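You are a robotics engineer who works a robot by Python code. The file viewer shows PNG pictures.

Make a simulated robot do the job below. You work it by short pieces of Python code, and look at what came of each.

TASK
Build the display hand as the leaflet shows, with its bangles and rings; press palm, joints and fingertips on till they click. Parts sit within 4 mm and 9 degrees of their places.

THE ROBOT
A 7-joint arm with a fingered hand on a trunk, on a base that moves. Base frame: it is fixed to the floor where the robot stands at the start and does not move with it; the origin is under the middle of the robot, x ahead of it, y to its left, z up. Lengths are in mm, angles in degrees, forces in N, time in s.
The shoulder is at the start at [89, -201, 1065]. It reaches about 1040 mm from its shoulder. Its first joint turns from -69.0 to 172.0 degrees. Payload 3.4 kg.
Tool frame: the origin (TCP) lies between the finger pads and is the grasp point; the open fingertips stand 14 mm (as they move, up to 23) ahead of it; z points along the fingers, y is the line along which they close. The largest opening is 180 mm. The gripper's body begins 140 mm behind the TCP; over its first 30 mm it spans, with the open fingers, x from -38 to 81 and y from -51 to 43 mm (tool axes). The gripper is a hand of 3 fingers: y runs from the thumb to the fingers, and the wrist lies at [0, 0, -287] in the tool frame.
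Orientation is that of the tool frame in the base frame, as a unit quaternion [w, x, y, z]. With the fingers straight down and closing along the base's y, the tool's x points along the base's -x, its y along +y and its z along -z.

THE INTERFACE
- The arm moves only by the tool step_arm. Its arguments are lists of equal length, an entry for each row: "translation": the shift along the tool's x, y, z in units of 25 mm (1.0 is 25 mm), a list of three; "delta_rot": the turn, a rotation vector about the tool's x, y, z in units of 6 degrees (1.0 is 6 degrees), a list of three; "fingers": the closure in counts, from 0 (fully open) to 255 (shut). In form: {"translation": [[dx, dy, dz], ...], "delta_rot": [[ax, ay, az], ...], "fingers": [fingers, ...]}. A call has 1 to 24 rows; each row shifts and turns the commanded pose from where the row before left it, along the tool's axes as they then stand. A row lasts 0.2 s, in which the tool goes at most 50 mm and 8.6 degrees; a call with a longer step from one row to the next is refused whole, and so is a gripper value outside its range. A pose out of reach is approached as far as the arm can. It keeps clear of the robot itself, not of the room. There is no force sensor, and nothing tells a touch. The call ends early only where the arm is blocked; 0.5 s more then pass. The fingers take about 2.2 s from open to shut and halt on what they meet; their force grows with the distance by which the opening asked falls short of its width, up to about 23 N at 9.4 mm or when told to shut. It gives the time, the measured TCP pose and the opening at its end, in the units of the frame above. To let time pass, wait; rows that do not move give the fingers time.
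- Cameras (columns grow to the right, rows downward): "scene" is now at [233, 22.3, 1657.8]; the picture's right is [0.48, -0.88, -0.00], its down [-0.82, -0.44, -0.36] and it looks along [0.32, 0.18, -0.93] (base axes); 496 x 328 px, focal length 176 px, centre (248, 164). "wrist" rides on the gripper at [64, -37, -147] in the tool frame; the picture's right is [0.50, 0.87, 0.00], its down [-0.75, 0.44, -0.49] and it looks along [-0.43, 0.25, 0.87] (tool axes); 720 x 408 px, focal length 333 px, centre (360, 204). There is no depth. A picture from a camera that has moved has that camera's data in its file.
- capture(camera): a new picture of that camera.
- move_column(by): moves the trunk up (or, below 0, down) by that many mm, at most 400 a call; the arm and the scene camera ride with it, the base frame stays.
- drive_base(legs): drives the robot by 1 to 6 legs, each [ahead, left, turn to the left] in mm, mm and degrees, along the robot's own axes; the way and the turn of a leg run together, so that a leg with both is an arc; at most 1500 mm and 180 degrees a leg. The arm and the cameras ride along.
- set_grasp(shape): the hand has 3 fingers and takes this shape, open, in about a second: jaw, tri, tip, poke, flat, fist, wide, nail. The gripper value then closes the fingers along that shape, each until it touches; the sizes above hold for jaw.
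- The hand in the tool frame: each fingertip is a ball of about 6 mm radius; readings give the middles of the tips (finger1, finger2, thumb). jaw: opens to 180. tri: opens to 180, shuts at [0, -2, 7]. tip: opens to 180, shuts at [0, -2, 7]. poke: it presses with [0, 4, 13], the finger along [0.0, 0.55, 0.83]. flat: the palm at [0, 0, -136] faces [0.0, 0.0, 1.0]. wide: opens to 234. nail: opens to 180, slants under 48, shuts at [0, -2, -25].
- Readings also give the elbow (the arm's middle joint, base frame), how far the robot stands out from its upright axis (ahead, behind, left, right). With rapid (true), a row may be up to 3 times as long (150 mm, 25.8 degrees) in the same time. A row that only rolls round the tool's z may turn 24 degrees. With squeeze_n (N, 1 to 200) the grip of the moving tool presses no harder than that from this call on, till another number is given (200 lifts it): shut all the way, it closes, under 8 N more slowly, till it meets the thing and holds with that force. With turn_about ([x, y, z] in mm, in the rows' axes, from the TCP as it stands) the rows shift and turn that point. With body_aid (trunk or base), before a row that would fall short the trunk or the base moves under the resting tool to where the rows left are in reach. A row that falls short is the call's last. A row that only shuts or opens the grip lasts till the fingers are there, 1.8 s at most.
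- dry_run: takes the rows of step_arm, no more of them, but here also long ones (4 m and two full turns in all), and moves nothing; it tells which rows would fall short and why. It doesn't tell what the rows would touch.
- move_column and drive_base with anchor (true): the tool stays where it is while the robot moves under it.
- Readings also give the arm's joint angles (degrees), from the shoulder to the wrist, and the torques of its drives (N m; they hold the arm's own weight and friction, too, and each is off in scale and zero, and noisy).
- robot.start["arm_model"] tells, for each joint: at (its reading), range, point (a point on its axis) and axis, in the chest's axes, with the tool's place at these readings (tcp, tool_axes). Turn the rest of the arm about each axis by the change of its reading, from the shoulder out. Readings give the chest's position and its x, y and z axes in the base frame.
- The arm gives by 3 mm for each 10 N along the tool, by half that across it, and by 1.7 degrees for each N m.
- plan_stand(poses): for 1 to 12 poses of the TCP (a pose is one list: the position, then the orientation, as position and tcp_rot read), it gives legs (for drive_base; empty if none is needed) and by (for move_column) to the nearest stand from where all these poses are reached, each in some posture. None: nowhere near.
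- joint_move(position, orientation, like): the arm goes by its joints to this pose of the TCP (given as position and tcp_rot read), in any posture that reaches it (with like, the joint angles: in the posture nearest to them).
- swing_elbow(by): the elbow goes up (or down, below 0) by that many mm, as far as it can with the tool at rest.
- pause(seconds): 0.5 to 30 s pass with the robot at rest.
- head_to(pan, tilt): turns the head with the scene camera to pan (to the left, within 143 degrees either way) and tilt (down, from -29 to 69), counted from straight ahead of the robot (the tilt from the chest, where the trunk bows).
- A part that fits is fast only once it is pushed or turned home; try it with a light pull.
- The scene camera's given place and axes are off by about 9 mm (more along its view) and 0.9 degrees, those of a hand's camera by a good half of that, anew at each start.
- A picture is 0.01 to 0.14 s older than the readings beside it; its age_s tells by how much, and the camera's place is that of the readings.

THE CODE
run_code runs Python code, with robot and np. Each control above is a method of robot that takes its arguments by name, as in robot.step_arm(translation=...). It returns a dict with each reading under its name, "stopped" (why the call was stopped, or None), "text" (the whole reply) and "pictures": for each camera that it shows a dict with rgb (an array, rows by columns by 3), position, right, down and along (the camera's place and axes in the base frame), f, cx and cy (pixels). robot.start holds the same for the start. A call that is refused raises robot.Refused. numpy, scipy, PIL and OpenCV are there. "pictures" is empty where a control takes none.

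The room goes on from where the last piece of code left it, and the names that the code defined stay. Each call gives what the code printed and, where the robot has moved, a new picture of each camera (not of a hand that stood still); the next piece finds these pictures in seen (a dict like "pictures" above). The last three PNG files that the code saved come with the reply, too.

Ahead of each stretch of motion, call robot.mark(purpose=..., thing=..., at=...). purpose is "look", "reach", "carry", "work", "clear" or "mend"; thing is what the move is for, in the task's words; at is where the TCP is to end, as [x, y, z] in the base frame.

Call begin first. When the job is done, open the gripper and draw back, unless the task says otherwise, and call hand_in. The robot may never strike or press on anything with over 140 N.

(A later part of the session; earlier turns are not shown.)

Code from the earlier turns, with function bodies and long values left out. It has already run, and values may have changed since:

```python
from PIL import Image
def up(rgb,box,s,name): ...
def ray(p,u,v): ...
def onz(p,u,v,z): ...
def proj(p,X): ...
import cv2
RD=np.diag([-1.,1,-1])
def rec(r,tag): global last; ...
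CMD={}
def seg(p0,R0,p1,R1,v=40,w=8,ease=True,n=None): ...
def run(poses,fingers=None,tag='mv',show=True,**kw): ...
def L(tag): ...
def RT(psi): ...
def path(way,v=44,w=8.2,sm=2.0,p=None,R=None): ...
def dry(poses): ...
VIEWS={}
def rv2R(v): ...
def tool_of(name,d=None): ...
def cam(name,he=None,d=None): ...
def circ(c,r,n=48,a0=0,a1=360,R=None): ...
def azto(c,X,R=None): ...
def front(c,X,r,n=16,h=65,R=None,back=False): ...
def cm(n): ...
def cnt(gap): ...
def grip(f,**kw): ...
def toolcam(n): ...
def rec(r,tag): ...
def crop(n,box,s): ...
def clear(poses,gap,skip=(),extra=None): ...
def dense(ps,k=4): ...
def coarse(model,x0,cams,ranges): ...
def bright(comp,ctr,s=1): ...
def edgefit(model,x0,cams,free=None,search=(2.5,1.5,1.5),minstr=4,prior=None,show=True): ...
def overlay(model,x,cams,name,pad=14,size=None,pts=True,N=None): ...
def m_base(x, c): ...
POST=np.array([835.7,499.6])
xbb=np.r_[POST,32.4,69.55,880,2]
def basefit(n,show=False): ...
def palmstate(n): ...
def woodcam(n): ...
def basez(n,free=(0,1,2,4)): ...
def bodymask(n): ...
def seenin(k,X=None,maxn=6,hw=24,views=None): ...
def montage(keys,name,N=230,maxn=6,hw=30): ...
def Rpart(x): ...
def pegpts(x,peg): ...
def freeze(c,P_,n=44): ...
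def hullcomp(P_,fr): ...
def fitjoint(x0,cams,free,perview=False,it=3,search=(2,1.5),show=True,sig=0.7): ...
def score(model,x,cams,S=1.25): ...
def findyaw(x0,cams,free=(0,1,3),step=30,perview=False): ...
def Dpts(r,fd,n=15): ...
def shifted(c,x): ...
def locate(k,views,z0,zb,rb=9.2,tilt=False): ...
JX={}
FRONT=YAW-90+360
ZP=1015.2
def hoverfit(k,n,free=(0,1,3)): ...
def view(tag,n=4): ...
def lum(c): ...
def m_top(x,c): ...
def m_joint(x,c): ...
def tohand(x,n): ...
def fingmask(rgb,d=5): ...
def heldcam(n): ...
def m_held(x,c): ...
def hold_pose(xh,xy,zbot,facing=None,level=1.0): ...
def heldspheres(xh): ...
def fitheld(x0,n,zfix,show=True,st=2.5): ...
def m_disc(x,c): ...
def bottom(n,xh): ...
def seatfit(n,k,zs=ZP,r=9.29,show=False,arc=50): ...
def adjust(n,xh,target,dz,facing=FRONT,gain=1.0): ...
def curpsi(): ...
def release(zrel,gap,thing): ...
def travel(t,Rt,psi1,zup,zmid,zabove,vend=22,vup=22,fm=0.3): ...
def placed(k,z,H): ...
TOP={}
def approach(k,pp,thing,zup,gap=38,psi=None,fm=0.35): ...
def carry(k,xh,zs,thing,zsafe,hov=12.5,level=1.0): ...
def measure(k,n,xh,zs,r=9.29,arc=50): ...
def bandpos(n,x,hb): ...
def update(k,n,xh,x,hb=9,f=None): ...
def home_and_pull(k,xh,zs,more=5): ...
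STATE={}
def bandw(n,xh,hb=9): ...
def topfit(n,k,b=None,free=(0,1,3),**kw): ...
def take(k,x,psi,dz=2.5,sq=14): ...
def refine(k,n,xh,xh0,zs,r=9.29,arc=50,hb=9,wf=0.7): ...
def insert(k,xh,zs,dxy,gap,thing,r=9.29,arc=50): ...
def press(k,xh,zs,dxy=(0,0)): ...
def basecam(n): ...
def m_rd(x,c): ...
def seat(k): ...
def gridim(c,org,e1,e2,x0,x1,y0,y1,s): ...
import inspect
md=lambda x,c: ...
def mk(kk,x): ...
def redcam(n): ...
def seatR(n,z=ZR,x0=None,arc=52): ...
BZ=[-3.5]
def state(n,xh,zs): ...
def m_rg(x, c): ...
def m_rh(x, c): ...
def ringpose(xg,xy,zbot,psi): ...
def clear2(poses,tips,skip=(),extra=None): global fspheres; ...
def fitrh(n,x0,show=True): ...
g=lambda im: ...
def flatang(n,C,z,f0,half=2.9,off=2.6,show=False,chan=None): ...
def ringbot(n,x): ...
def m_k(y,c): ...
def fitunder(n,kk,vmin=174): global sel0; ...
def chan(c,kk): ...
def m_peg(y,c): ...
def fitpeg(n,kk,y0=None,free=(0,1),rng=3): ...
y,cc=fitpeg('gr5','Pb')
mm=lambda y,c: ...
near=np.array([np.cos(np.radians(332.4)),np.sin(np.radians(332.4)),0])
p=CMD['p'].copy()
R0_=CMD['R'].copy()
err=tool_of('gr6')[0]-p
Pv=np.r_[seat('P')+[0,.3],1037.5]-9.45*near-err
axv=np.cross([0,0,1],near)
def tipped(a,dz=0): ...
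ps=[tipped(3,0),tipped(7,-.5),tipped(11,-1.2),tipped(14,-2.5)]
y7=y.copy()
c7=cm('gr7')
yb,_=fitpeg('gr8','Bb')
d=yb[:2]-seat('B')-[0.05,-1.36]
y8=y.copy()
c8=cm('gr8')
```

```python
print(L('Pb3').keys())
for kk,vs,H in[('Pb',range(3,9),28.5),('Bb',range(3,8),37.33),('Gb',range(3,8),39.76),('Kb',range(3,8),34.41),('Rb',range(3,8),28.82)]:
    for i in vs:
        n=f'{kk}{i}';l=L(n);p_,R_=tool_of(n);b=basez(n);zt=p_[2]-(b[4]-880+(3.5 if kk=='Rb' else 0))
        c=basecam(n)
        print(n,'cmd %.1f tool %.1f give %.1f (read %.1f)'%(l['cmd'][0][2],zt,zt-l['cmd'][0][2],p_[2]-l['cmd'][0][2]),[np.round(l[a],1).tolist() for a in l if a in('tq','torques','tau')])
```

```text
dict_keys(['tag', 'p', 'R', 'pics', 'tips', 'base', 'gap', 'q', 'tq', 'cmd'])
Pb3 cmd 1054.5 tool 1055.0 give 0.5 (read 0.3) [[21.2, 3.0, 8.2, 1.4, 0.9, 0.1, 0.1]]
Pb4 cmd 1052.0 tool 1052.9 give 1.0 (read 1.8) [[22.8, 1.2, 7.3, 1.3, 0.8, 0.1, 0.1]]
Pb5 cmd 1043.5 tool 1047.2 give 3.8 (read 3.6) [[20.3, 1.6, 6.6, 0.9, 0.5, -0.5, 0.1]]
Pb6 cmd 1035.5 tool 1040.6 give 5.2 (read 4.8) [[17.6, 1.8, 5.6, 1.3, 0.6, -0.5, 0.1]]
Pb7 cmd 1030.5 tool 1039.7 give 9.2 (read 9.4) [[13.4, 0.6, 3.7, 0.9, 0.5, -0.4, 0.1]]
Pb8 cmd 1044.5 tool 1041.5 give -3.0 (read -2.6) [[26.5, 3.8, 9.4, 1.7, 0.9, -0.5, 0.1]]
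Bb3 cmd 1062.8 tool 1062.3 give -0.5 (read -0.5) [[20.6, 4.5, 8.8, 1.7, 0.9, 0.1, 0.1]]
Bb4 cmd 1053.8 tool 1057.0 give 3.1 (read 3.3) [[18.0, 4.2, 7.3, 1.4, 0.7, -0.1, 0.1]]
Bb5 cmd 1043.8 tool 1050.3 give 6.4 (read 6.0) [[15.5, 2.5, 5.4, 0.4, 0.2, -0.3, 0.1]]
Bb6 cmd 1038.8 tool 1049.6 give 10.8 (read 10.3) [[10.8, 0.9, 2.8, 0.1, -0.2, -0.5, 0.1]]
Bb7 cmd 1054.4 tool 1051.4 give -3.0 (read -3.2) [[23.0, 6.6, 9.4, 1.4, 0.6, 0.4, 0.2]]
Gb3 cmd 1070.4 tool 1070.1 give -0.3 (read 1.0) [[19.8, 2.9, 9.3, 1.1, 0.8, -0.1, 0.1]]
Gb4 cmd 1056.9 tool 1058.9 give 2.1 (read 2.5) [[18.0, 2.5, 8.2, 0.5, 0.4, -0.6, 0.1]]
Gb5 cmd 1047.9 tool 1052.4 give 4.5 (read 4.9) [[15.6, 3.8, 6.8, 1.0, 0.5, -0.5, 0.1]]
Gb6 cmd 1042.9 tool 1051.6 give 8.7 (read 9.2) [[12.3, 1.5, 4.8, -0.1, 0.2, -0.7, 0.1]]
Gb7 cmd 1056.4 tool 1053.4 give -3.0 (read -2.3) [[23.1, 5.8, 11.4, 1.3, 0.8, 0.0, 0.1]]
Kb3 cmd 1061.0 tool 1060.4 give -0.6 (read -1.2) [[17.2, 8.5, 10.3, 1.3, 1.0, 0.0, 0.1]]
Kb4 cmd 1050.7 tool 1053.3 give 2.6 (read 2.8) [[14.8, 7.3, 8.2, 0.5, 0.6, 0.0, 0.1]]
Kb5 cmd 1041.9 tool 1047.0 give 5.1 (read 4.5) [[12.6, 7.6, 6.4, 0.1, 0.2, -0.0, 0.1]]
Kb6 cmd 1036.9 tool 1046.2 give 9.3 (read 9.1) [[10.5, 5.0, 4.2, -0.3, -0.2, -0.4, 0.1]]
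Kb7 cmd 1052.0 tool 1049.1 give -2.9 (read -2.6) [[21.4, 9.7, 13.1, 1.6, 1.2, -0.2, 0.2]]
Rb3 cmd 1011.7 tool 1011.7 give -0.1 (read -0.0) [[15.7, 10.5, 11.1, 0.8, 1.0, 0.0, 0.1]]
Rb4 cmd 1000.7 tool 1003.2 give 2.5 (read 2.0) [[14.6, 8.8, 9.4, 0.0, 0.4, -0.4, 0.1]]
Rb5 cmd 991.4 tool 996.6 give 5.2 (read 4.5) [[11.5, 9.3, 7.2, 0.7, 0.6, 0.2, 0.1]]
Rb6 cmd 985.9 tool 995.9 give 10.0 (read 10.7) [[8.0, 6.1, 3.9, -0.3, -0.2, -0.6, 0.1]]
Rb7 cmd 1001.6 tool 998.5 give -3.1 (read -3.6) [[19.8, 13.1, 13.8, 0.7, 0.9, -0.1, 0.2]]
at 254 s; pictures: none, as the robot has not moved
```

```python
k='Bm';x=JX[k];psi=(122.4+x[3]-FRONT)%360;print(psi)
w1=(np.array([868.5,520.5,1072]),rv2R(axv*7)@R0_,12);w2=(np.array([862,518,1098.]),RT(126),18)
t=np.r_[x[:2],x[2]+32];a=w2[0];b=np.r_[x[:2],x[2]+75]
way=[w1,w2,(np.r_[(a+(b-a)*.45)[:2],1095],RT(126+(psi-126)*.42)),(np.r_[(a+(b-a)*.75)[:2],1030],RT(126+(psi-126)*.75)),(b,RT(psi)),(t,RT(psi),22)]
ps=path(way);cl=clear(dense(ps)[3:],34);d=dry(ps+[(np.r_[x[:2],x[2]-3],RT(psi))]);cg=clear([(np.r_[x[:2],x[2]-2.5+dd],RT(psi)) for dd in(0,10)],34,skip=[k]);print(len(ps),d,cl,cg)
assert d.startswith('every') and cl[0][0][0]>0 and cg[0][0][0]>2
robot.mark(purpose='reach',thing='blue middle joint',at=[float(x[0]),float(x[1]),float(x[2]-2)])
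r=run(ps);view(k+'1',n=8)
def look1(k):
    x=JX[k];cc=lum(cm(k+'1'));x=coarse(m_top,x,[cc],{0:np.arange(-4,4.1,.8),1:np.arange(-4,4.1,.8)});x,cs=fitjoint(x,[cc],[0,1,3],it=4)
    overlay(m_joint,x,[{**cs[0],'rgb':cc['col']}],'a.png',pad=12,N=600);print('prior',JX[k][:4],'err',tool_of(k+'1')[0]-CMD['p'],flatang(k+'1',x,x[2]+8.3,x[3],2.6));return x
xw_=look1(k)
```

```text
237.59984561308352
22 every row is in reach [((7.2, 0), 'Bb'), ((8.1, 1), 'Pb'), ((18.9, 27), 'Gb')] [((29.8, 0), 'Km'), ((30.0, 0), 'Rt'), ((79.1, 1), 'palm')]
t 259.9 pos [641.7, 364.1, 918.2] err [ 0.2  -1.23  1.22] ang [-0.06  0.1  -0.06] gap 33.5 q [43.2, 89.2, -59.3, 106.1, -95.7, 74.4, -83.1] chest [60.5, 404.0, 1321.1]
fit [641.37, 365.17, 884.98, 58.23, 0.0, 0.0, 8.55, 22.96, 4.72, 2.6, 8.7, 0.8] sd [0.05, 0.07, 2.36] n ['89/98'] mad 0.19
prior [641.5  365.33 884.98  57.6 ] err [ 0.27 -0.89  0.54] (np.float64(58.7), np.float64(-2.52), 0.07)
at 260 s; pictures: scene, wrist, a.png
```

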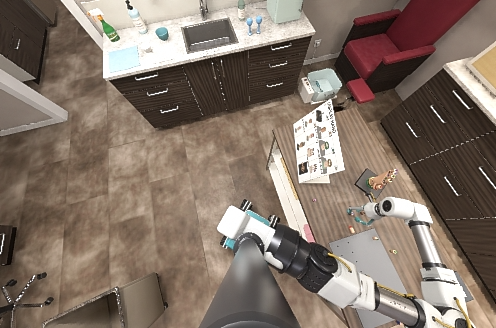

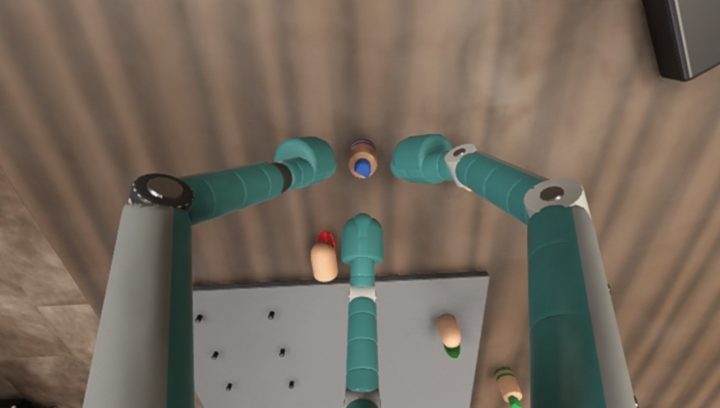

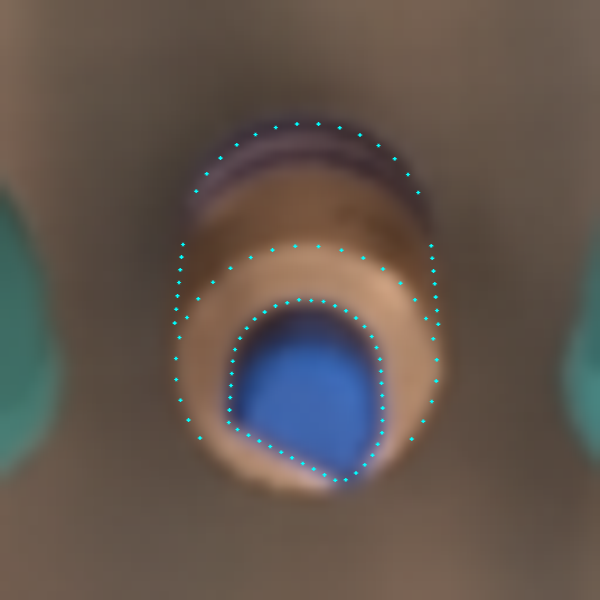

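```python
def take(k,x,psi,dz=2.0,sq=18,ge=0.85):
    err=tool_of(k+'1')[0]-CMD['p']
    t=np.r_[x[:2]-ge*err[:2],x[2]-dz-0.3*err[2]]
    r=run(path([(t,RT(psi))],v=12),show=False);r=grip(255,squeeze_n=sq);view(k+'2',n=8)
    assert 8<r['finger_gap']<21
    zt=0.6*tool_of(k+'2')[0][2]+0.4*(CMD['p'][2]+0.5);xh=tohand(x,k+'2');f0=xh[3];print('was at',xh[:2]);xh[2]=x[2]-zt;xh[4:6]=0
    xh[:2]=[0,0.6];xh,cc=fitheld(xh,k+'2',xh[2]);overlay(m_held,xh,[cc],'a.png',pad=25,N=600)
    fl=flath(k+'2',xh);print('facing in hand: expected %.1f seen %.1f flat'%(f0,xh[3]),fl);xh[3]=f0+0.75*((0.5*(xh[3]+fl[0])-f0+180)%360-180);xh[6]=x[6];return xh
def flath(n,xh,half=2.6):
    global cam
    c0=cam;tc=toolcam(n);cam=lambda n:tc
    try:return flatang(n,xh,xh[2]+8.3,xh[3],half)
    finally:cam=c0
xh=take(k,xw_,psi);print(xh)
```

```text
t 262.8 pos [641.3, 364.4, 883.7] err [ 0.15 -1.53  0.89] ang [-0.06  0.1  -0.11] gap 12.3 q [40.9, 87.6, -61.0, 104.4, -97.6, 70.7, -83.0] chest [60.4, 404.0, 1321.1]
tips [[10.1, 7.4, 7.1], [-8.5, 4.5, 6.9], [-0.6, -12.9, 6.5]]
was at [-1.63 -1.34]
fit [-1.27, -1.13, 1.25, -178.31, 0.82, -1.74, 8.65, 22.96, 4.72, 2.6, 8.7, 0.8] sd [0.06, 0.05, 3.03, 0.38, 0.28, 0.06] n ['87/90'] mad 0.16
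facing in hand: expected -179.2 seen -178.3 flat (np.float64(-197.8), np.float64(-2.67), 0.882)
[  -1.27   -1.13    1.25 -185.85    0.82   -1.74    8.55   22.96    4.72    2.6     8.7     0.8 ]
at 263 s; pictures: scene, wrist, a.png
```

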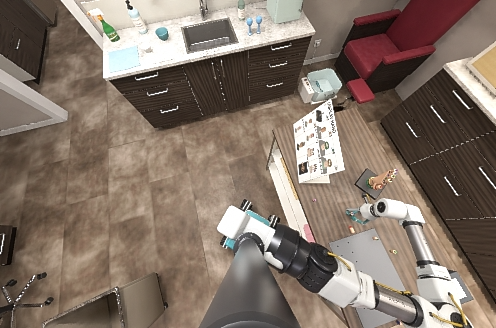

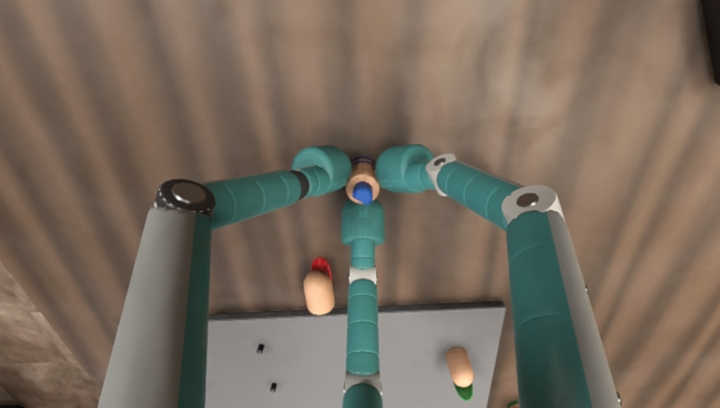

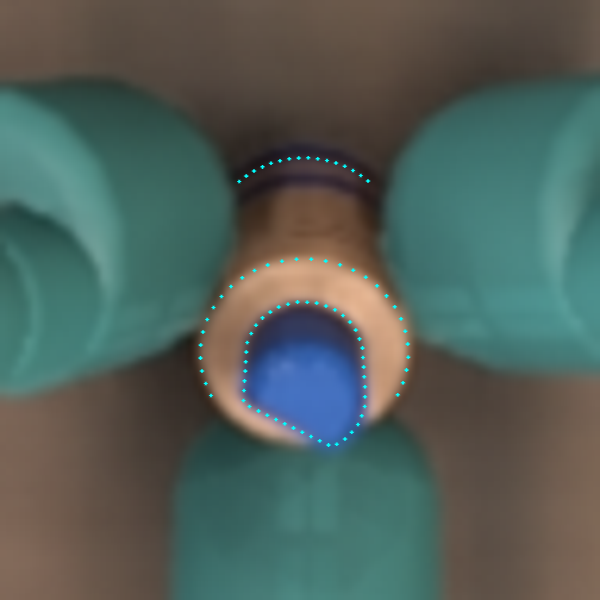

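```python
xh[3]=-178.7;xh[4:6]=0;xh0=xh.copy();print(bandpos('Bm2',xh,9.3),xh[:2])
TXY={'Pb':seat('P')+[1.5,0.8],'Bb':seat('B')+[-.1,-1.1],'Gb':seat('G')+[1.1,.6],'Kb':seat('K')+[-.7,-.4],'Rb':seat('R')}
def carry2(k,xh,xy,zs,thing,zsafe,hov=12.5,facing=None,skip=(),amin=1):
    t,Rt=hold_pose(xh,xy,zs+hov,facing=facing);M=Rt@RD;pp=(np.degrees(np.arctan2(M[1,0],M[0,0]))+40)%360-40
    robot.mark(purpose='carry',thing=thing,at=[float(t[0]),float(t[1]),float(t[2]-hov)])
    zab=max(t[2]+12,zsafe+xh[7]-xh[2]);D=np.linalg.norm(t[:2]-CMD['p'][:2])
    ps=travel(t,Rt,pp,CMD['p'][2]+50,zab-15,zab,vend=9,fm=max(0.25,min(0.55,1-170/D)))
    cl=clear2(dense(ps)[4:],last['fingertips'],skip=[k,*skip],extra=heldspheres(xh));d=dry(ps+[(t-[0,0,30],Rt)]);print('psi',round(pp,1),len(ps),d,cl,clear2([(t-[0,0,hov+1],Rt)],last['fingertips'],skip=[k,*skip]));assert d.startswith('every') and cl[0][0][0]>amin
    r=run(ps);view(k+'3',n=12);return r
zs=TOP['Bb'];carry2(k,xh,TXY['Bb']+[0,1.2],zs,'blue middle joint',1080,hov=13,facing=302)
up(VIEWS['Bm3']['rgb'],(300,110,460,270),5,'a.png')
```

```text
[-1.8  -1.36] [-1.27 -1.13]
psi 120.7 21 every row is in reach [((4.3, 79), 'Bb'), ((12.2, 61), 'Gb'), ((15.0, 55), 'Kb')] [((4.6, 0), 'Bb'), ((8.0, 0), 'Gb'), ((9.5, 0), 'Pb')]
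t 267.4 pos [844.4, 504.3, 1088.0] err [ 0.25 -2.37 -0.51] ang [-0.2   0.11 -0.03] gap 14.4 q [78.2, 54.2, -51.3, 53.6, -114.1, 108.0, 9.3] chest [62.8, 405.0, 1317.0]
at 267 s; pictures: scene, wrist, a.png
```

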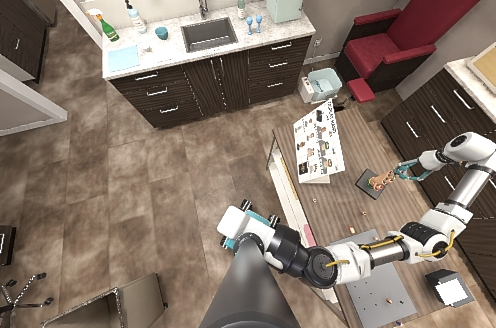

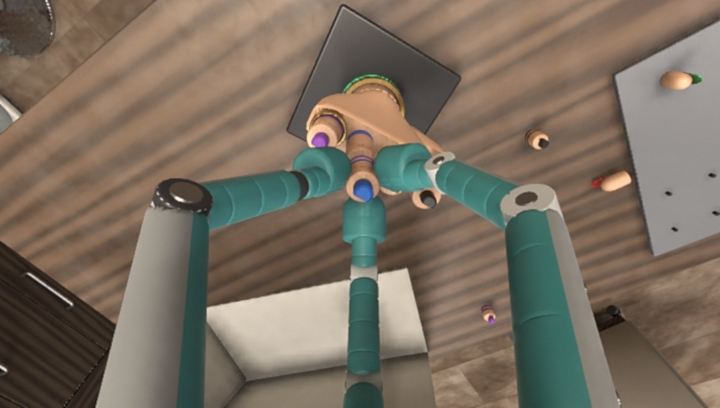

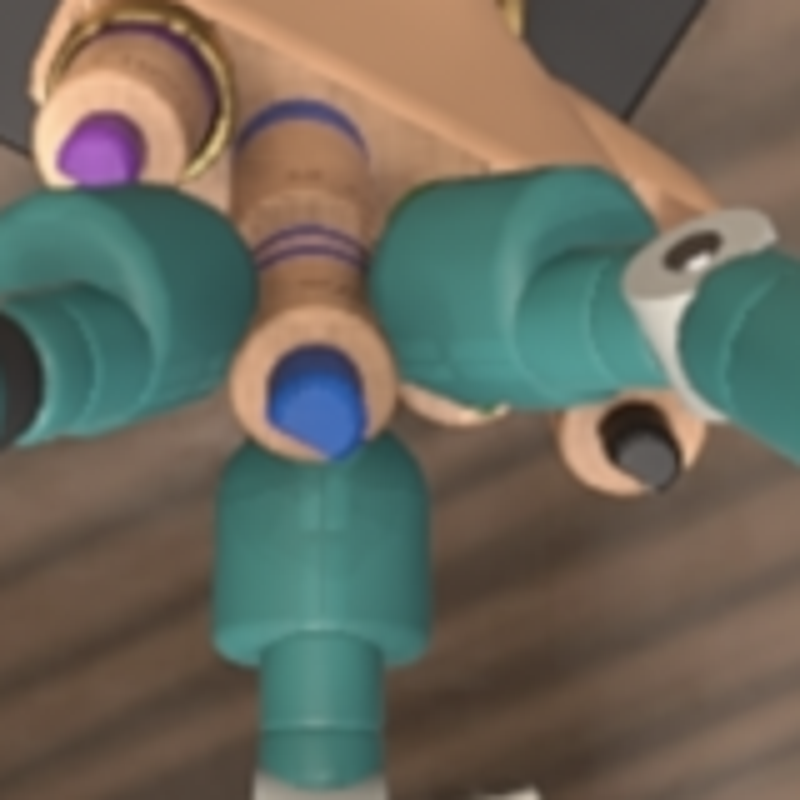

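```python
import io,contextlib
def quiet(f,*a,**kw):
    with contextlib.redirect_stdout(io.StringIO()):return f(*a,**kw)
def pegs(n,ks):
    return {kk:quiet(fitpeg,n,kk,rng=4)[0][:2]-seat(kk) for kk in ks}
for n in['gr3','gr4','gr5','gr8']:print(n,pegs(n,['Bb','Gb','Kb']),(basez(n)-xbb)[[0,1,4]])
print('Bm3',pegs('Bm3',['Pb','Kb']),(basez('Bm3')-xbb)[[0,1,4]])
def unwrap(c,xy,r,z0,z1,R=None,half=50,s=12):
    az,D=azto(c,np.r_[xy,z0]);A,Z=np.meshgrid(np.radians(az+np.linspace(half,-half,200)),np.arange(z1,z0,-1/s))
    X=np.stack([xy[0]+r*np.cos(A),xy[1]+r*np.sin(A),Z],-1);uv=proj(c,X.reshape(-1,3)).reshape(A.shape+(2,)).astype(np.float32)-.5
    im=cv2.remap(c.get('col',c['rgb']),uv[...,0],uv[...,1],cv2.INTER_LANCZOS4);raw=im.astype(float);im=g(im)
    for zz in range(int(np.ceil(z0/5)*5),int(z1)+1,5):cv2.line(im,(0,int((z1-zz)*s)),(12,int((z1-zz)*s)),(0,255,255));cv2.putText(im,str(zz),(14,int((z1-zz)*s)+4),0,.4,(0,255,255))
    return im,raw
x,cc=fitheld(xh,'Bm3',xh[2]);tc=toolcam('Bm3');zb=xh[2]-xh[7]
i1,_=unwrap(tc,x[:2],8.55,zb-25,zb+30);i0,_=unwrap(toolcam('Bm2'),xh[:2],8.55,zb-25,zb+30);i2,_=unwrap(cam('Bm3'),seat('B')+[0,-1],9.45,1010,1065);print(zb)
Image.fromarray(np.hstack([i0,i1,i2])).resize((900,990)).save('a.png')
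```

```text
gr3 {'Bb': array([-0.36, -0.72]), 'Gb': array([0.94, 1.04]), 'Kb': array([-1.34,  0.14])} [ 0.16  0.17 -0.07]
gr4 {'Bb': array([ 0.05, -1.36]), 'Gb': array([1.5 , 0.49]), 'Kb': array([-0.74, -0.25])} [ 0.49 -0.3  -0.78]
gr5 {'Bb': array([-0.68, -0.94]), 'Gb': array([0.64, 0.69]), 'Kb': array([-1.85, -0.18])} [ 0.26 -0.03  0.23]
gr8 {'Bb': array([-0.37, -1.27]), 'Gb': array([1.02, 0.27]), 'Kb': array([-1.93, -0.59])} [-0.    0.32 -0.35]
Bm3 {'Pb': array([1.52, 1.94]), 'Kb': array([-0.73,  0.52])} [ 0.22  0.11 -0.18]
fit [-2.62, -1.79, 1.25, -180.49, -0.84, -1.66, 8.64, 22.96, 4.72, 2.6, 8.7, 0.8] sd [0.05, 0.05, 2.21, 0.33, 0.28, 0.06] n ['86/90'] mad 0.13
-21.71104372918859
at 267 s; pictures: a.png
```

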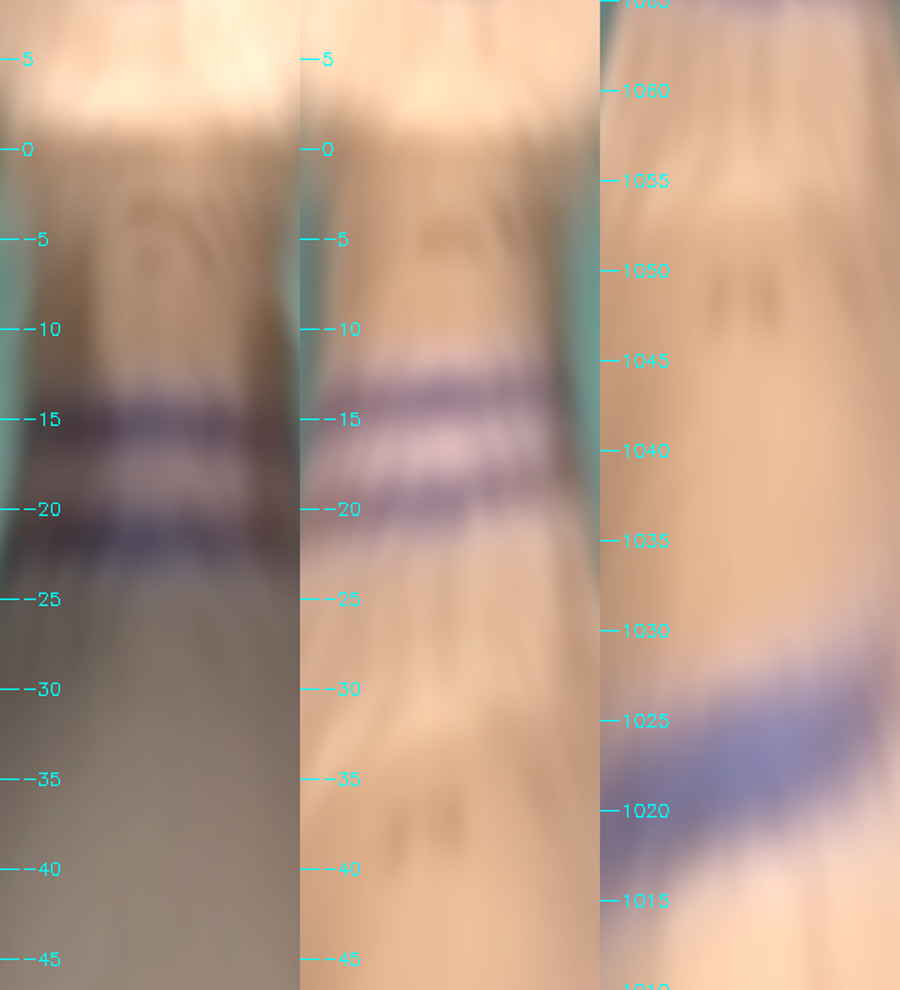

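```python
def bandc(c,x,d,arc,hw=1.4):
    R=Rpart(x);C=x[:3];up_=C+R@[0,0,60]
    return [bright(front(c,C-R@[0,0,d-hw],x[6],12,arc,R),up_),bright(front(c,C-R@[0,0,d+hw],x[6],12,arc,R),up_,-1)]
BD={}
def calband(k,n,x):
    c=lum(cm(n));m=lambda y,c:bandc(c,x,y[0],50)+bandc(c,x,y[0]+y[1],50)[:1]
    y=coarse(m,[x[7]-7,5.8],[c],{0:np.arange(-3,3.1,.5)});y=edgefit(m,y,[c],free=[0],search=(1,1),minstr=1.5);BD[k]=y
    return overlay(lambda y,c:m(y,c)+m_top(x,c),y,[{**c,'rgb':g(c['col'])}],None,N=600,pad=8)
def m_mid(x,c):
    R=Rpart(x);C=x[:3];P_=pegpts(x,x[8:12]);az,D=azto(c,C,R);d=c['bd']
    return [hullcomp(P_,c['fr']),bright(circ(C,x[6]-.3,30,az-115,az+115,R),C)]+bandc(c,x,d[0],38)+bandc(c,x,d[0]+d[1],38)[:1]
def fitmid(k,n,x0,show=True,st=4):
    tc=heldcam(n);tc['bd']=BD[k];x=np.array(x0,float)
    x=coarse(m_top,x,[tc],{0:np.arange(-2.4,2.5,.6),1:np.arange(-2.4,2.5,.6)})
    tc['fr']=freeze(tc,pegpts(x,x[8:12]));x=coarse(m_mid,x,[tc],{4:np.arange(-3,3.1,1.5),5:np.arange(-3,3.1,1.5)})
    pr=lambda x:[x[4]*.3/st,x[5]*.3/st]
    for i in range(3):
        c={**tc,'fr':freeze(tc,pegpts(x,x[8:12]))};x=edgefit(m_mid,x,[c],free=[0,1,3,4,5],search=(1.25,1),prior=pr,show=show and i==2,minstr=2)
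    return x,{**c,'rgb':g(tc['col'])}
i0=calband(k,'Bm1',xw_);x2,c2=fitmid(k,'Bm2',xh);x3,c3=fitmid(k,'Bm3',xh)
Image.fromarray(np.hstack([i0,overlay(m_mid,x2,[c2],None,N=600,pad=8),overlay(m_mid,x3,[c3],None,N=600,pad=8)])).resize((1500,500)).save('a.png')
print(bottom('Bm3',x3))
def lowrim(n,kk,xy0,arc=55,r=None,show=True):
    r=r or JX[kk][6]-.25;c=lum(cm(n));c['mask']=fingmask(c['col'],3);m=lambda x,c:[bright(front(c,x[:3],r,18,arc),x[:3])]
    x=edgefit(m,np.r_[xy0,TOP[kk]],[c],free=[0,1],search=(1.5,1.25),minstr=1.2,show=show,prior=lambda x:(x[:2]-xy0)*.3);return x,m,c
xy0=seat('B')+np.array([-.73,.52])+[0.95,-0.95]
xs,m,c=lowrim('Bm3','Bb',xy0);print(xy0,xs);overlay(m,xs,[{**c,'rgb':np.clip((c['col']-100.)*2.2,0,255).astype(np.uint8)}],'b.png',N=600,pad=12)
```

```text
fit [16.15, 5.8] sd [0.19] n ['34/36'] mad 0.09
fit [-1.4, -1.18, 1.25, -179.86, -0.21, 0.08, 8.55, 22.96, 4.72, 2.6, 8.7, 0.8] sd [0.05, 0.05, 2.94, 0.38, 0.28] n ['105/110'] mad 0.12
fit [-2.57, -1.78, 1.25, -180.47, -0.48, -2.2, 8.55, 22.96, 4.72, 2.6, 8.7, 0.8] sd [0.04, 0.05, 2.21, 0.33, 0.25] n ['104/110'] mad 0.08
(array([ 846.88,  504.24, 1067.18]), np.float64(300.16927743209186), array([ 0.85, -1.98]))
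fit [846.45, 505.18, 1053.8] sd [0.12, 0.16] n ['17/18'] mad 0.08
[846.09 505.63] [ 846.45  505.18 1053.8 ]
at 267 s; pictures: a.png, b.png
```

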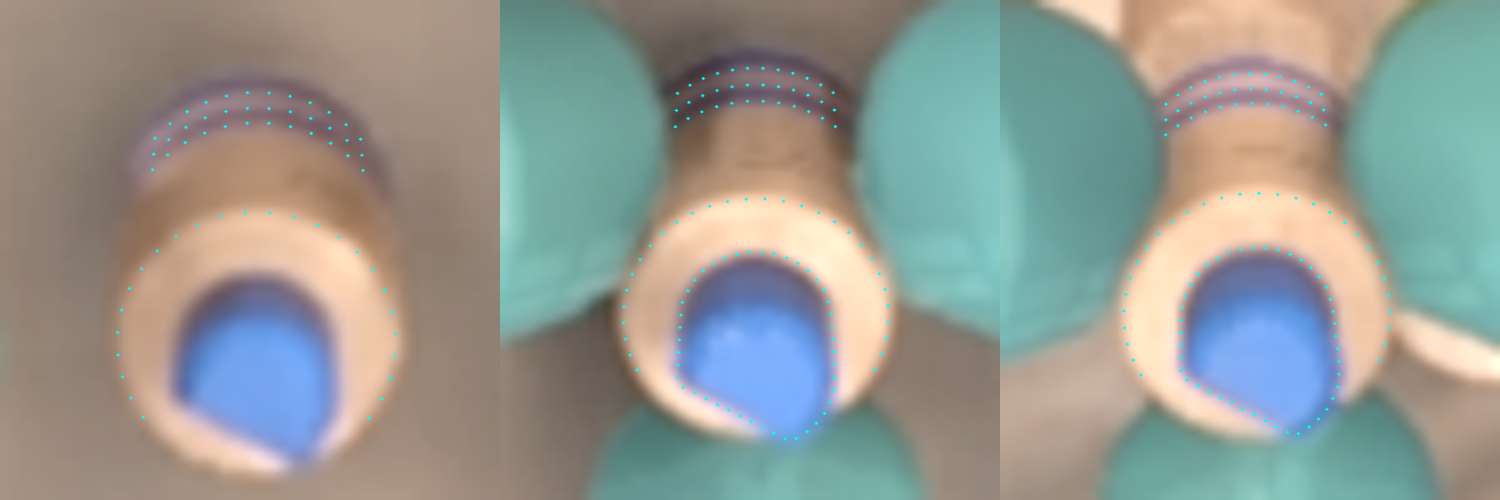

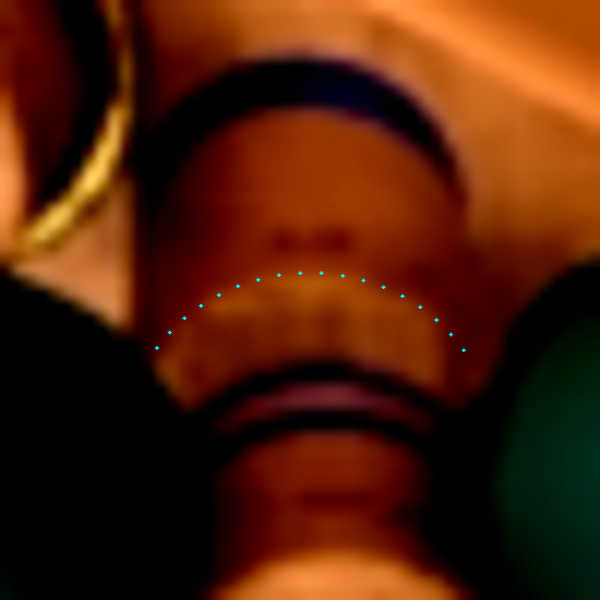

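```python
xh=x3.copy();t,Rt=adjust('Bm3',xh,[846.3,505.4],-2.5,facing=301.5,gain=0.9);print(t-CMD['p'])
r=run(seg(CMD['p'],CMD['R'],t,Rt,n=2));view('Bm3b',n=12)
def meas2(k,n,xh,low,xy0,zs,arc=55):
    x,c=fitmid(k,n,xh,show=False);B,f,tl=bottom(n,x);xs,m,cc=lowrim(n,low,xy0,arc=arc,show=False);b=basez(n)
    print('in hand',x[:6].round(2),'| bottom',B.round(2),'facing %.1f'%f,'tilt',tl.round(1),'| rim',xs[:2].round(2),'prior',np.round(xy0,2),'| offset',(xs[:2]-B[:2]).round(2),(xy0-B[:2]).round(2),'gap %.1f'%(B[2]-zs),'| base',(b-xbb)[[0,1,4]].round(2),'err',(tool_of(n)[0]-CMD['p']).round(1))
    p_,R_=tool_of(n);mm_=lambda y,c_:m_mid(x,c_)+[front(c_,RD@R_.T@(xs-p_),JX[low][6]-.25,18,arc)]
    Image.fromarray(np.hstack([overlay(mm_,x,[c],None,N=700,pad=10,pts=pt) for pt in(True,False)])).save('a.png');return x,xs,B
pk=pegs('Bm3b',['Pb','Kb']);print(pk)
xh,xs,B=meas2(k,'Bm3b',xh,'Bb',seat('B')+pk['Kb']+[.95,-.95],zs)
```

```text
[-0.87  1.72 -2.57]
t 268.4 pos [844.2, 507.5, 1086.8] err [ 0.92 -0.9   0.86] ang [-0.18  0.11  0.06] gap 14.4 q [78.6, 53.6, -52.4, 54.2, -115.5, 108.4, 8.7] chest [62.8, 404.9, 1317.0]
{'Pb': array([1.84, 2.33]), 'Kb': array([-0.6 , -0.41])}
in hand [  -2.5    -1.91    1.25 -181.05   -0.42   -2.11] | bottom [ 846.81  505.39 1065.38] facing 300.9 tilt [-0.   0.1] | rim [846.61 505.33] prior [846.22 504.7 ] | offset [-0.21 -0.06] [-0.59 -0.69] gap 11.6 | base [0.83 0.29 0.58] err [ 0.6 -1.9  1.1]
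at 268 s; pictures: scene, wrist, a.png
```

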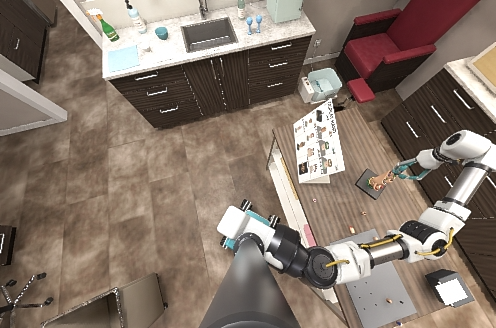

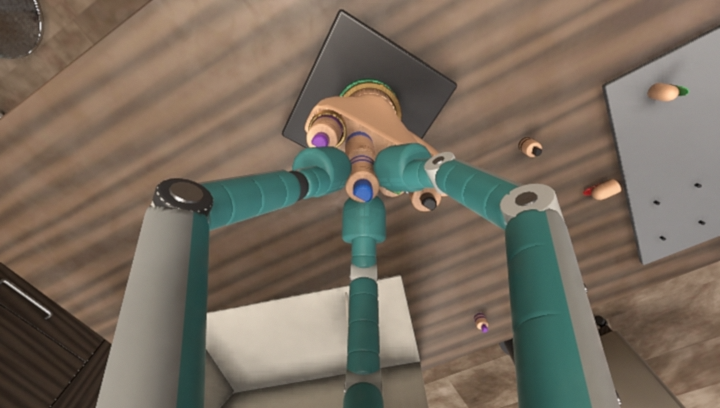

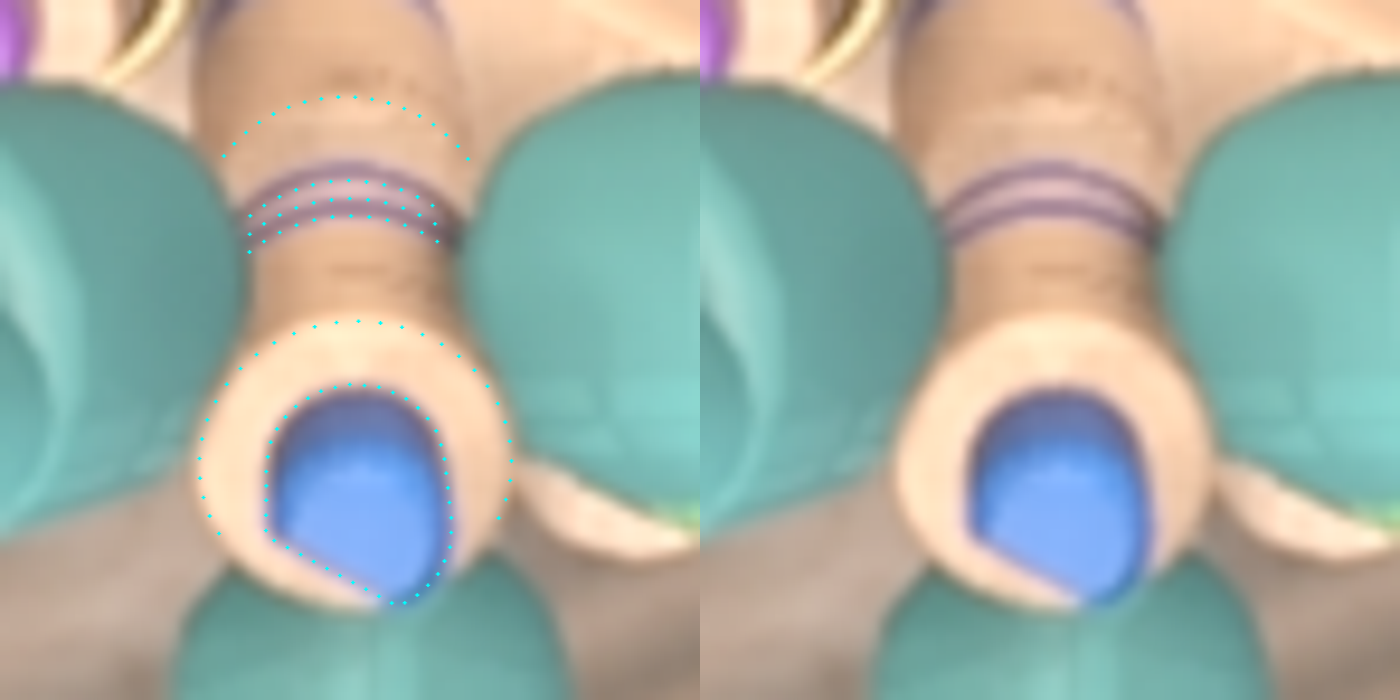

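```python
BZ[0]=0
def state2(k,n,xh,zs):
    x,c=fitmid(k,n,xh,show=False);p,R=tool_of(n);b=basez(n);zt=p[2]-(b[4]-880-BZ[0])
    tc=toolcam(n);o,d=ray(tc,*proj(tc,x[:3]));hz=np.r_[o[:2]-xh[:2],0];hz/=np.linalg.norm(hz);s=((xh[:3]-o)@hz)/(d@hz);zs_=(o+s*d)[2]
    B,f,tl=bottom(n,x);top=(p+R@RD@np.r_[x[:2],x[2]])[:2]-(b[:2]-POST)
    STATE.update(zt=zt,give=zt-CMD['p'][2],slip=zs_-xh[2],gap=zt+zs_-xh[7]-zs)
    print(f'{n} tool z {zt:.2f} give {zt-CMD["p"][2]:.2f} (read {p[2]-CMD["p"][2]:.1f}) err {np.round(p[:2]-CMD["p"][:2],1)} | in hand dxy {np.round(x[:2]-xh[:2],2)} slip {zs_-xh[2]:.2f} | facing {f:.1f} tilt {tl.round(1)} | gap {zt+zs_-xh[7]-zs:.2f} | tq',last['joint torques'][:4])
    return x
def down(k,n,xh,zs,D,dxy=(0,0),m=5):
    p=CMD['p'].copy();Rt=CMD['R'];s=np.linspace(0,1,m+1)[1:]
    run([(p+np.r_[np.array(dxy)*min(1,2*a),-D*a],Rt) for a in s],show=False);view(n,n=12);return state2(k,n,xh,zs)
def strip(ns,box=(330,120,400,215),s=5,name='a.png'):Image.fromarray(np.hstack([g(crop(n,box,s)) for n in ns])).save(name)
robot.mark(purpose='work',thing='blue middle joint',at=[float(CMD['p'][0]),float(CMD['p'][1]),float(CMD['p'][2]-11.6)])
down(k,'Bm4',xh,zs,9.5,(-.3,-.4));strip(['Bm3b','Bm4'],s=8)
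```

```text
Bm4 tool z 1079.90 give 3.45 (read 2.9) err [ 0.5 -1.7] | in hand dxy [ 0.49 -0.31] slip 0.54 | facing 303.6 tilt [-0.2  0.2] | gap 4.93 | tq [17.47, 5.0, 6.46, 1.3]
at 270 s; pictures: scene, wrist, a.png
```

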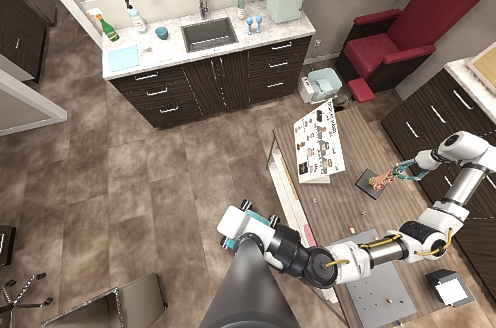

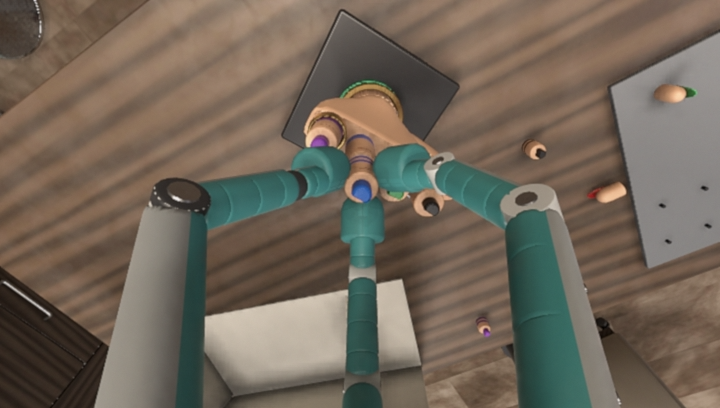

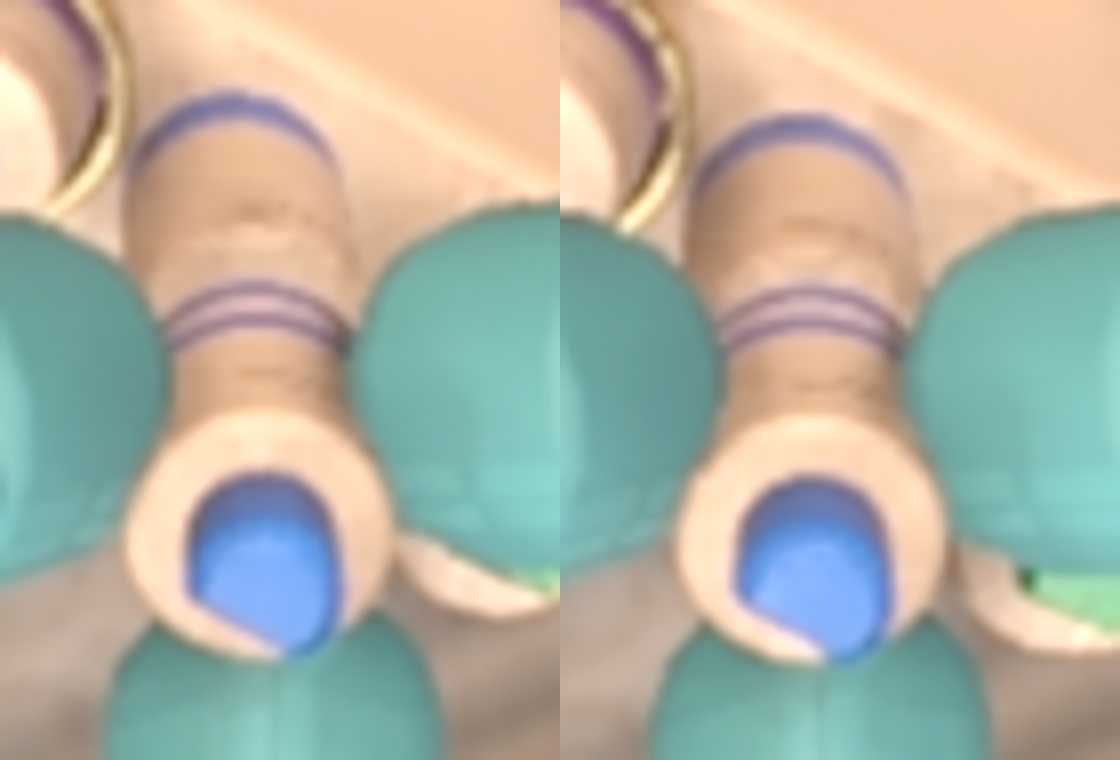

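```python
def bandz(n,kk):
    """heights of the lower and upper edge of a base joint's band, in a camera referred to the base"""
    c=basecam(n);X=np.r_[seat(kk),ZP];up_=X+[0,0,80]
    m=lambda y,c:[bright(front(c,np.r_[y[:2],ZP],9.35,14,50),up_,-1),bright(front(c,np.r_[y[:2],ZP+y[2]],9.45,14,50),up_)]
    y=coarse(m,np.r_[seat(kk),10],[c],{0:np.arange(-1.5,1.6,.5),1:np.arange(-1.5,1.6,.5)});y=edgefit(m,y,[c],search=(1,1),minstr=2,show=False);return (y-np.r_[seat(kk),0]).round(2)
down(k,'Bm5',xh,zs,8.5,(0,.6));down(k,'Bm6',xh,zs,5,m=2);down(k,'Bm6b',xh,zs,7,m=3)
for n in['Bm3','Bm3b','Bm4','Bm5','Bm6','Bm6b']:print(n,bandz(n,'Bb'))
strip(['Bm5','Bm6','Bm6b'],s=7)
```

```text
Bm5 tool z 1074.34 give 6.40 (read 6.7) err [ 0.3 -2.3] | in hand dxy [ 0.68 -0.43] slip 0.74 | facing 302.4 tilt [-0.   0.2] | gap -0.43 | tq [15.07, 5.06, 5.31, 0.84]
Bm6 tool z 1073.50 give 10.56 (read 10.6) err [-0.3 -1.5] | in hand dxy [ 0.94 -0.22] slip 1.40 | facing 300.4 tilt [-0.5  0.9] | gap -0.61 | tq [11.11, 1.98, 2.28, 0.05]
Bm6b tool z 1072.37 give 16.43 (read 16.4) err [-0.3 -0.7] | in hand dxy [1.04 1.28] slip 3.04 | facing 304.4 tilt [-1.8  0.4] | gap -0.10 | tq [5.08, 1.87, -0.52, -0.37]
Bm3 [-0.42  0.1   8.83]
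Bm3b [-0.53  0.08  8.74]
Bm4 [-0.59  0.09  8.55]
Bm5 [-0.44  0.04  9.45]
Bm6 [-0.5   0.08  9.69]
Bm6b [-0.29  0.19  9.78]
at 273 s; pictures: scene, wrist, a.png
```

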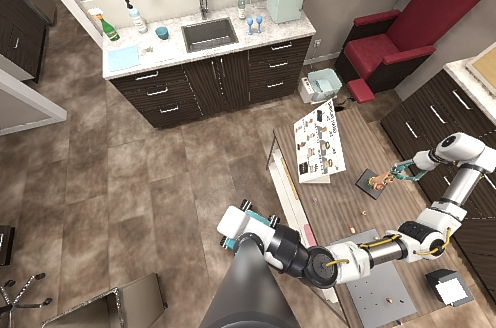

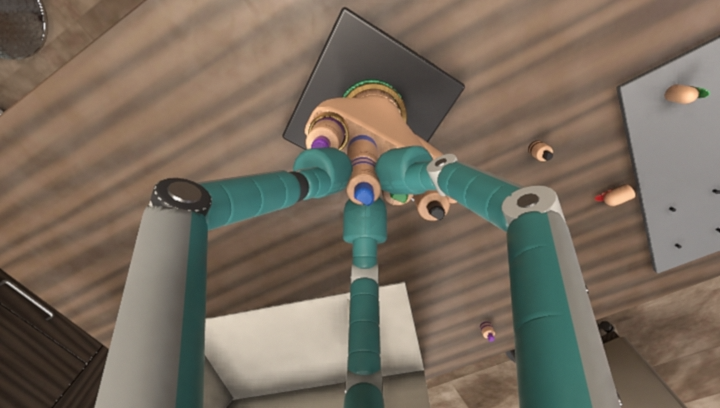

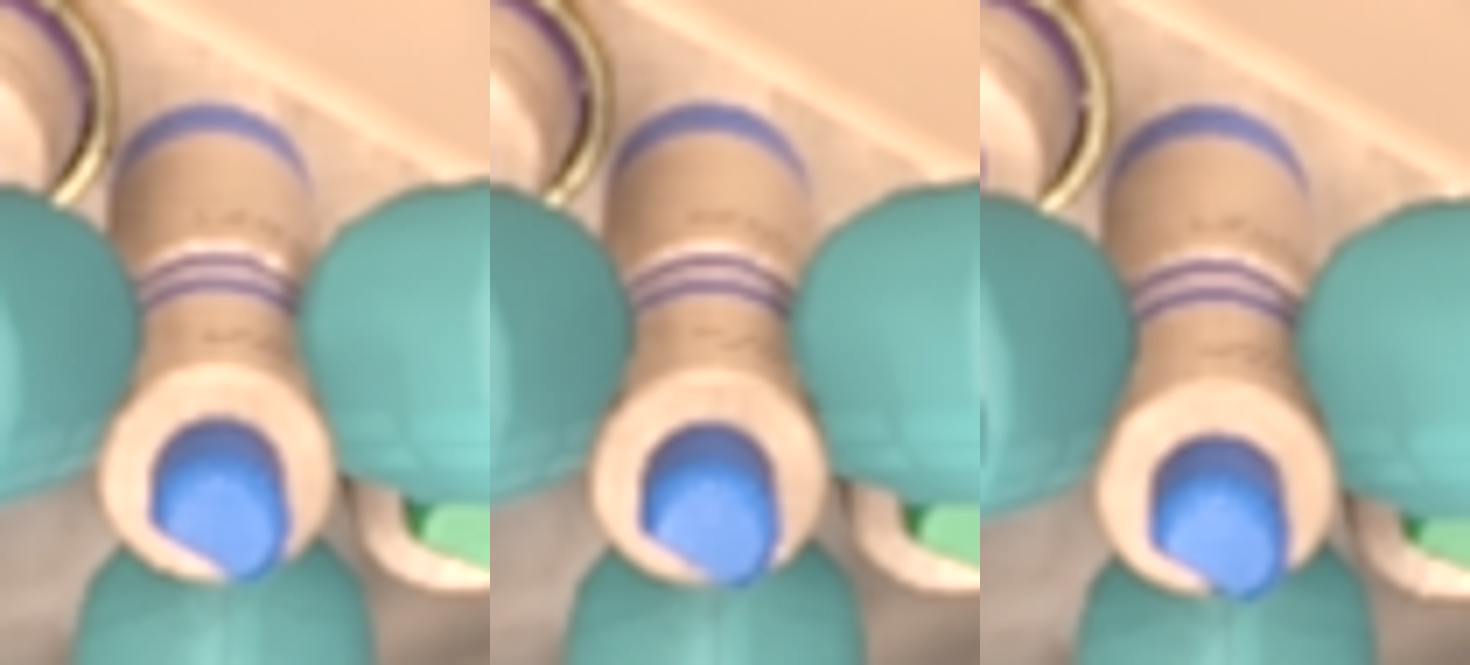

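```python
p=CMD['p'].copy();Rt=CMD['R'];z=1075.0
r=run([(np.r_[p[:2],zz],Rt) for zz in(z-10,z-3,z+2,z+5,z+6.5)],show=False);view('Bm7',n=12);x=state2(k,'Bm7',xh,zs);print(bandz('Bm7','Bb'))
strip(['Bm5','Bm6b','Bm7'],s=7)
def topxy(n,x,zt):
    c=basecam(n);tc=toolcam(n);return onz(c,*proj(tc,x[:3]),zt)[:2]
print(topxy('Bm7',x,TOP['Bb']+23-.4)-seat('B'))
```

```text
Bm7 tool z 1079.47 give -2.03 (read -1.9) err [ 0.9 -0.8] | in hand dxy [0.09 1.13] slip 1.29 | facing 304.1 tilt [-0.5 -0.8] | gap 5.25 | tq [24.89, 4.88, 10.54, 3.37]
[-0.35  0.21 10.42]
[-2.17  1.17]
at 275 s; pictures: scene, wrist, a.png
```

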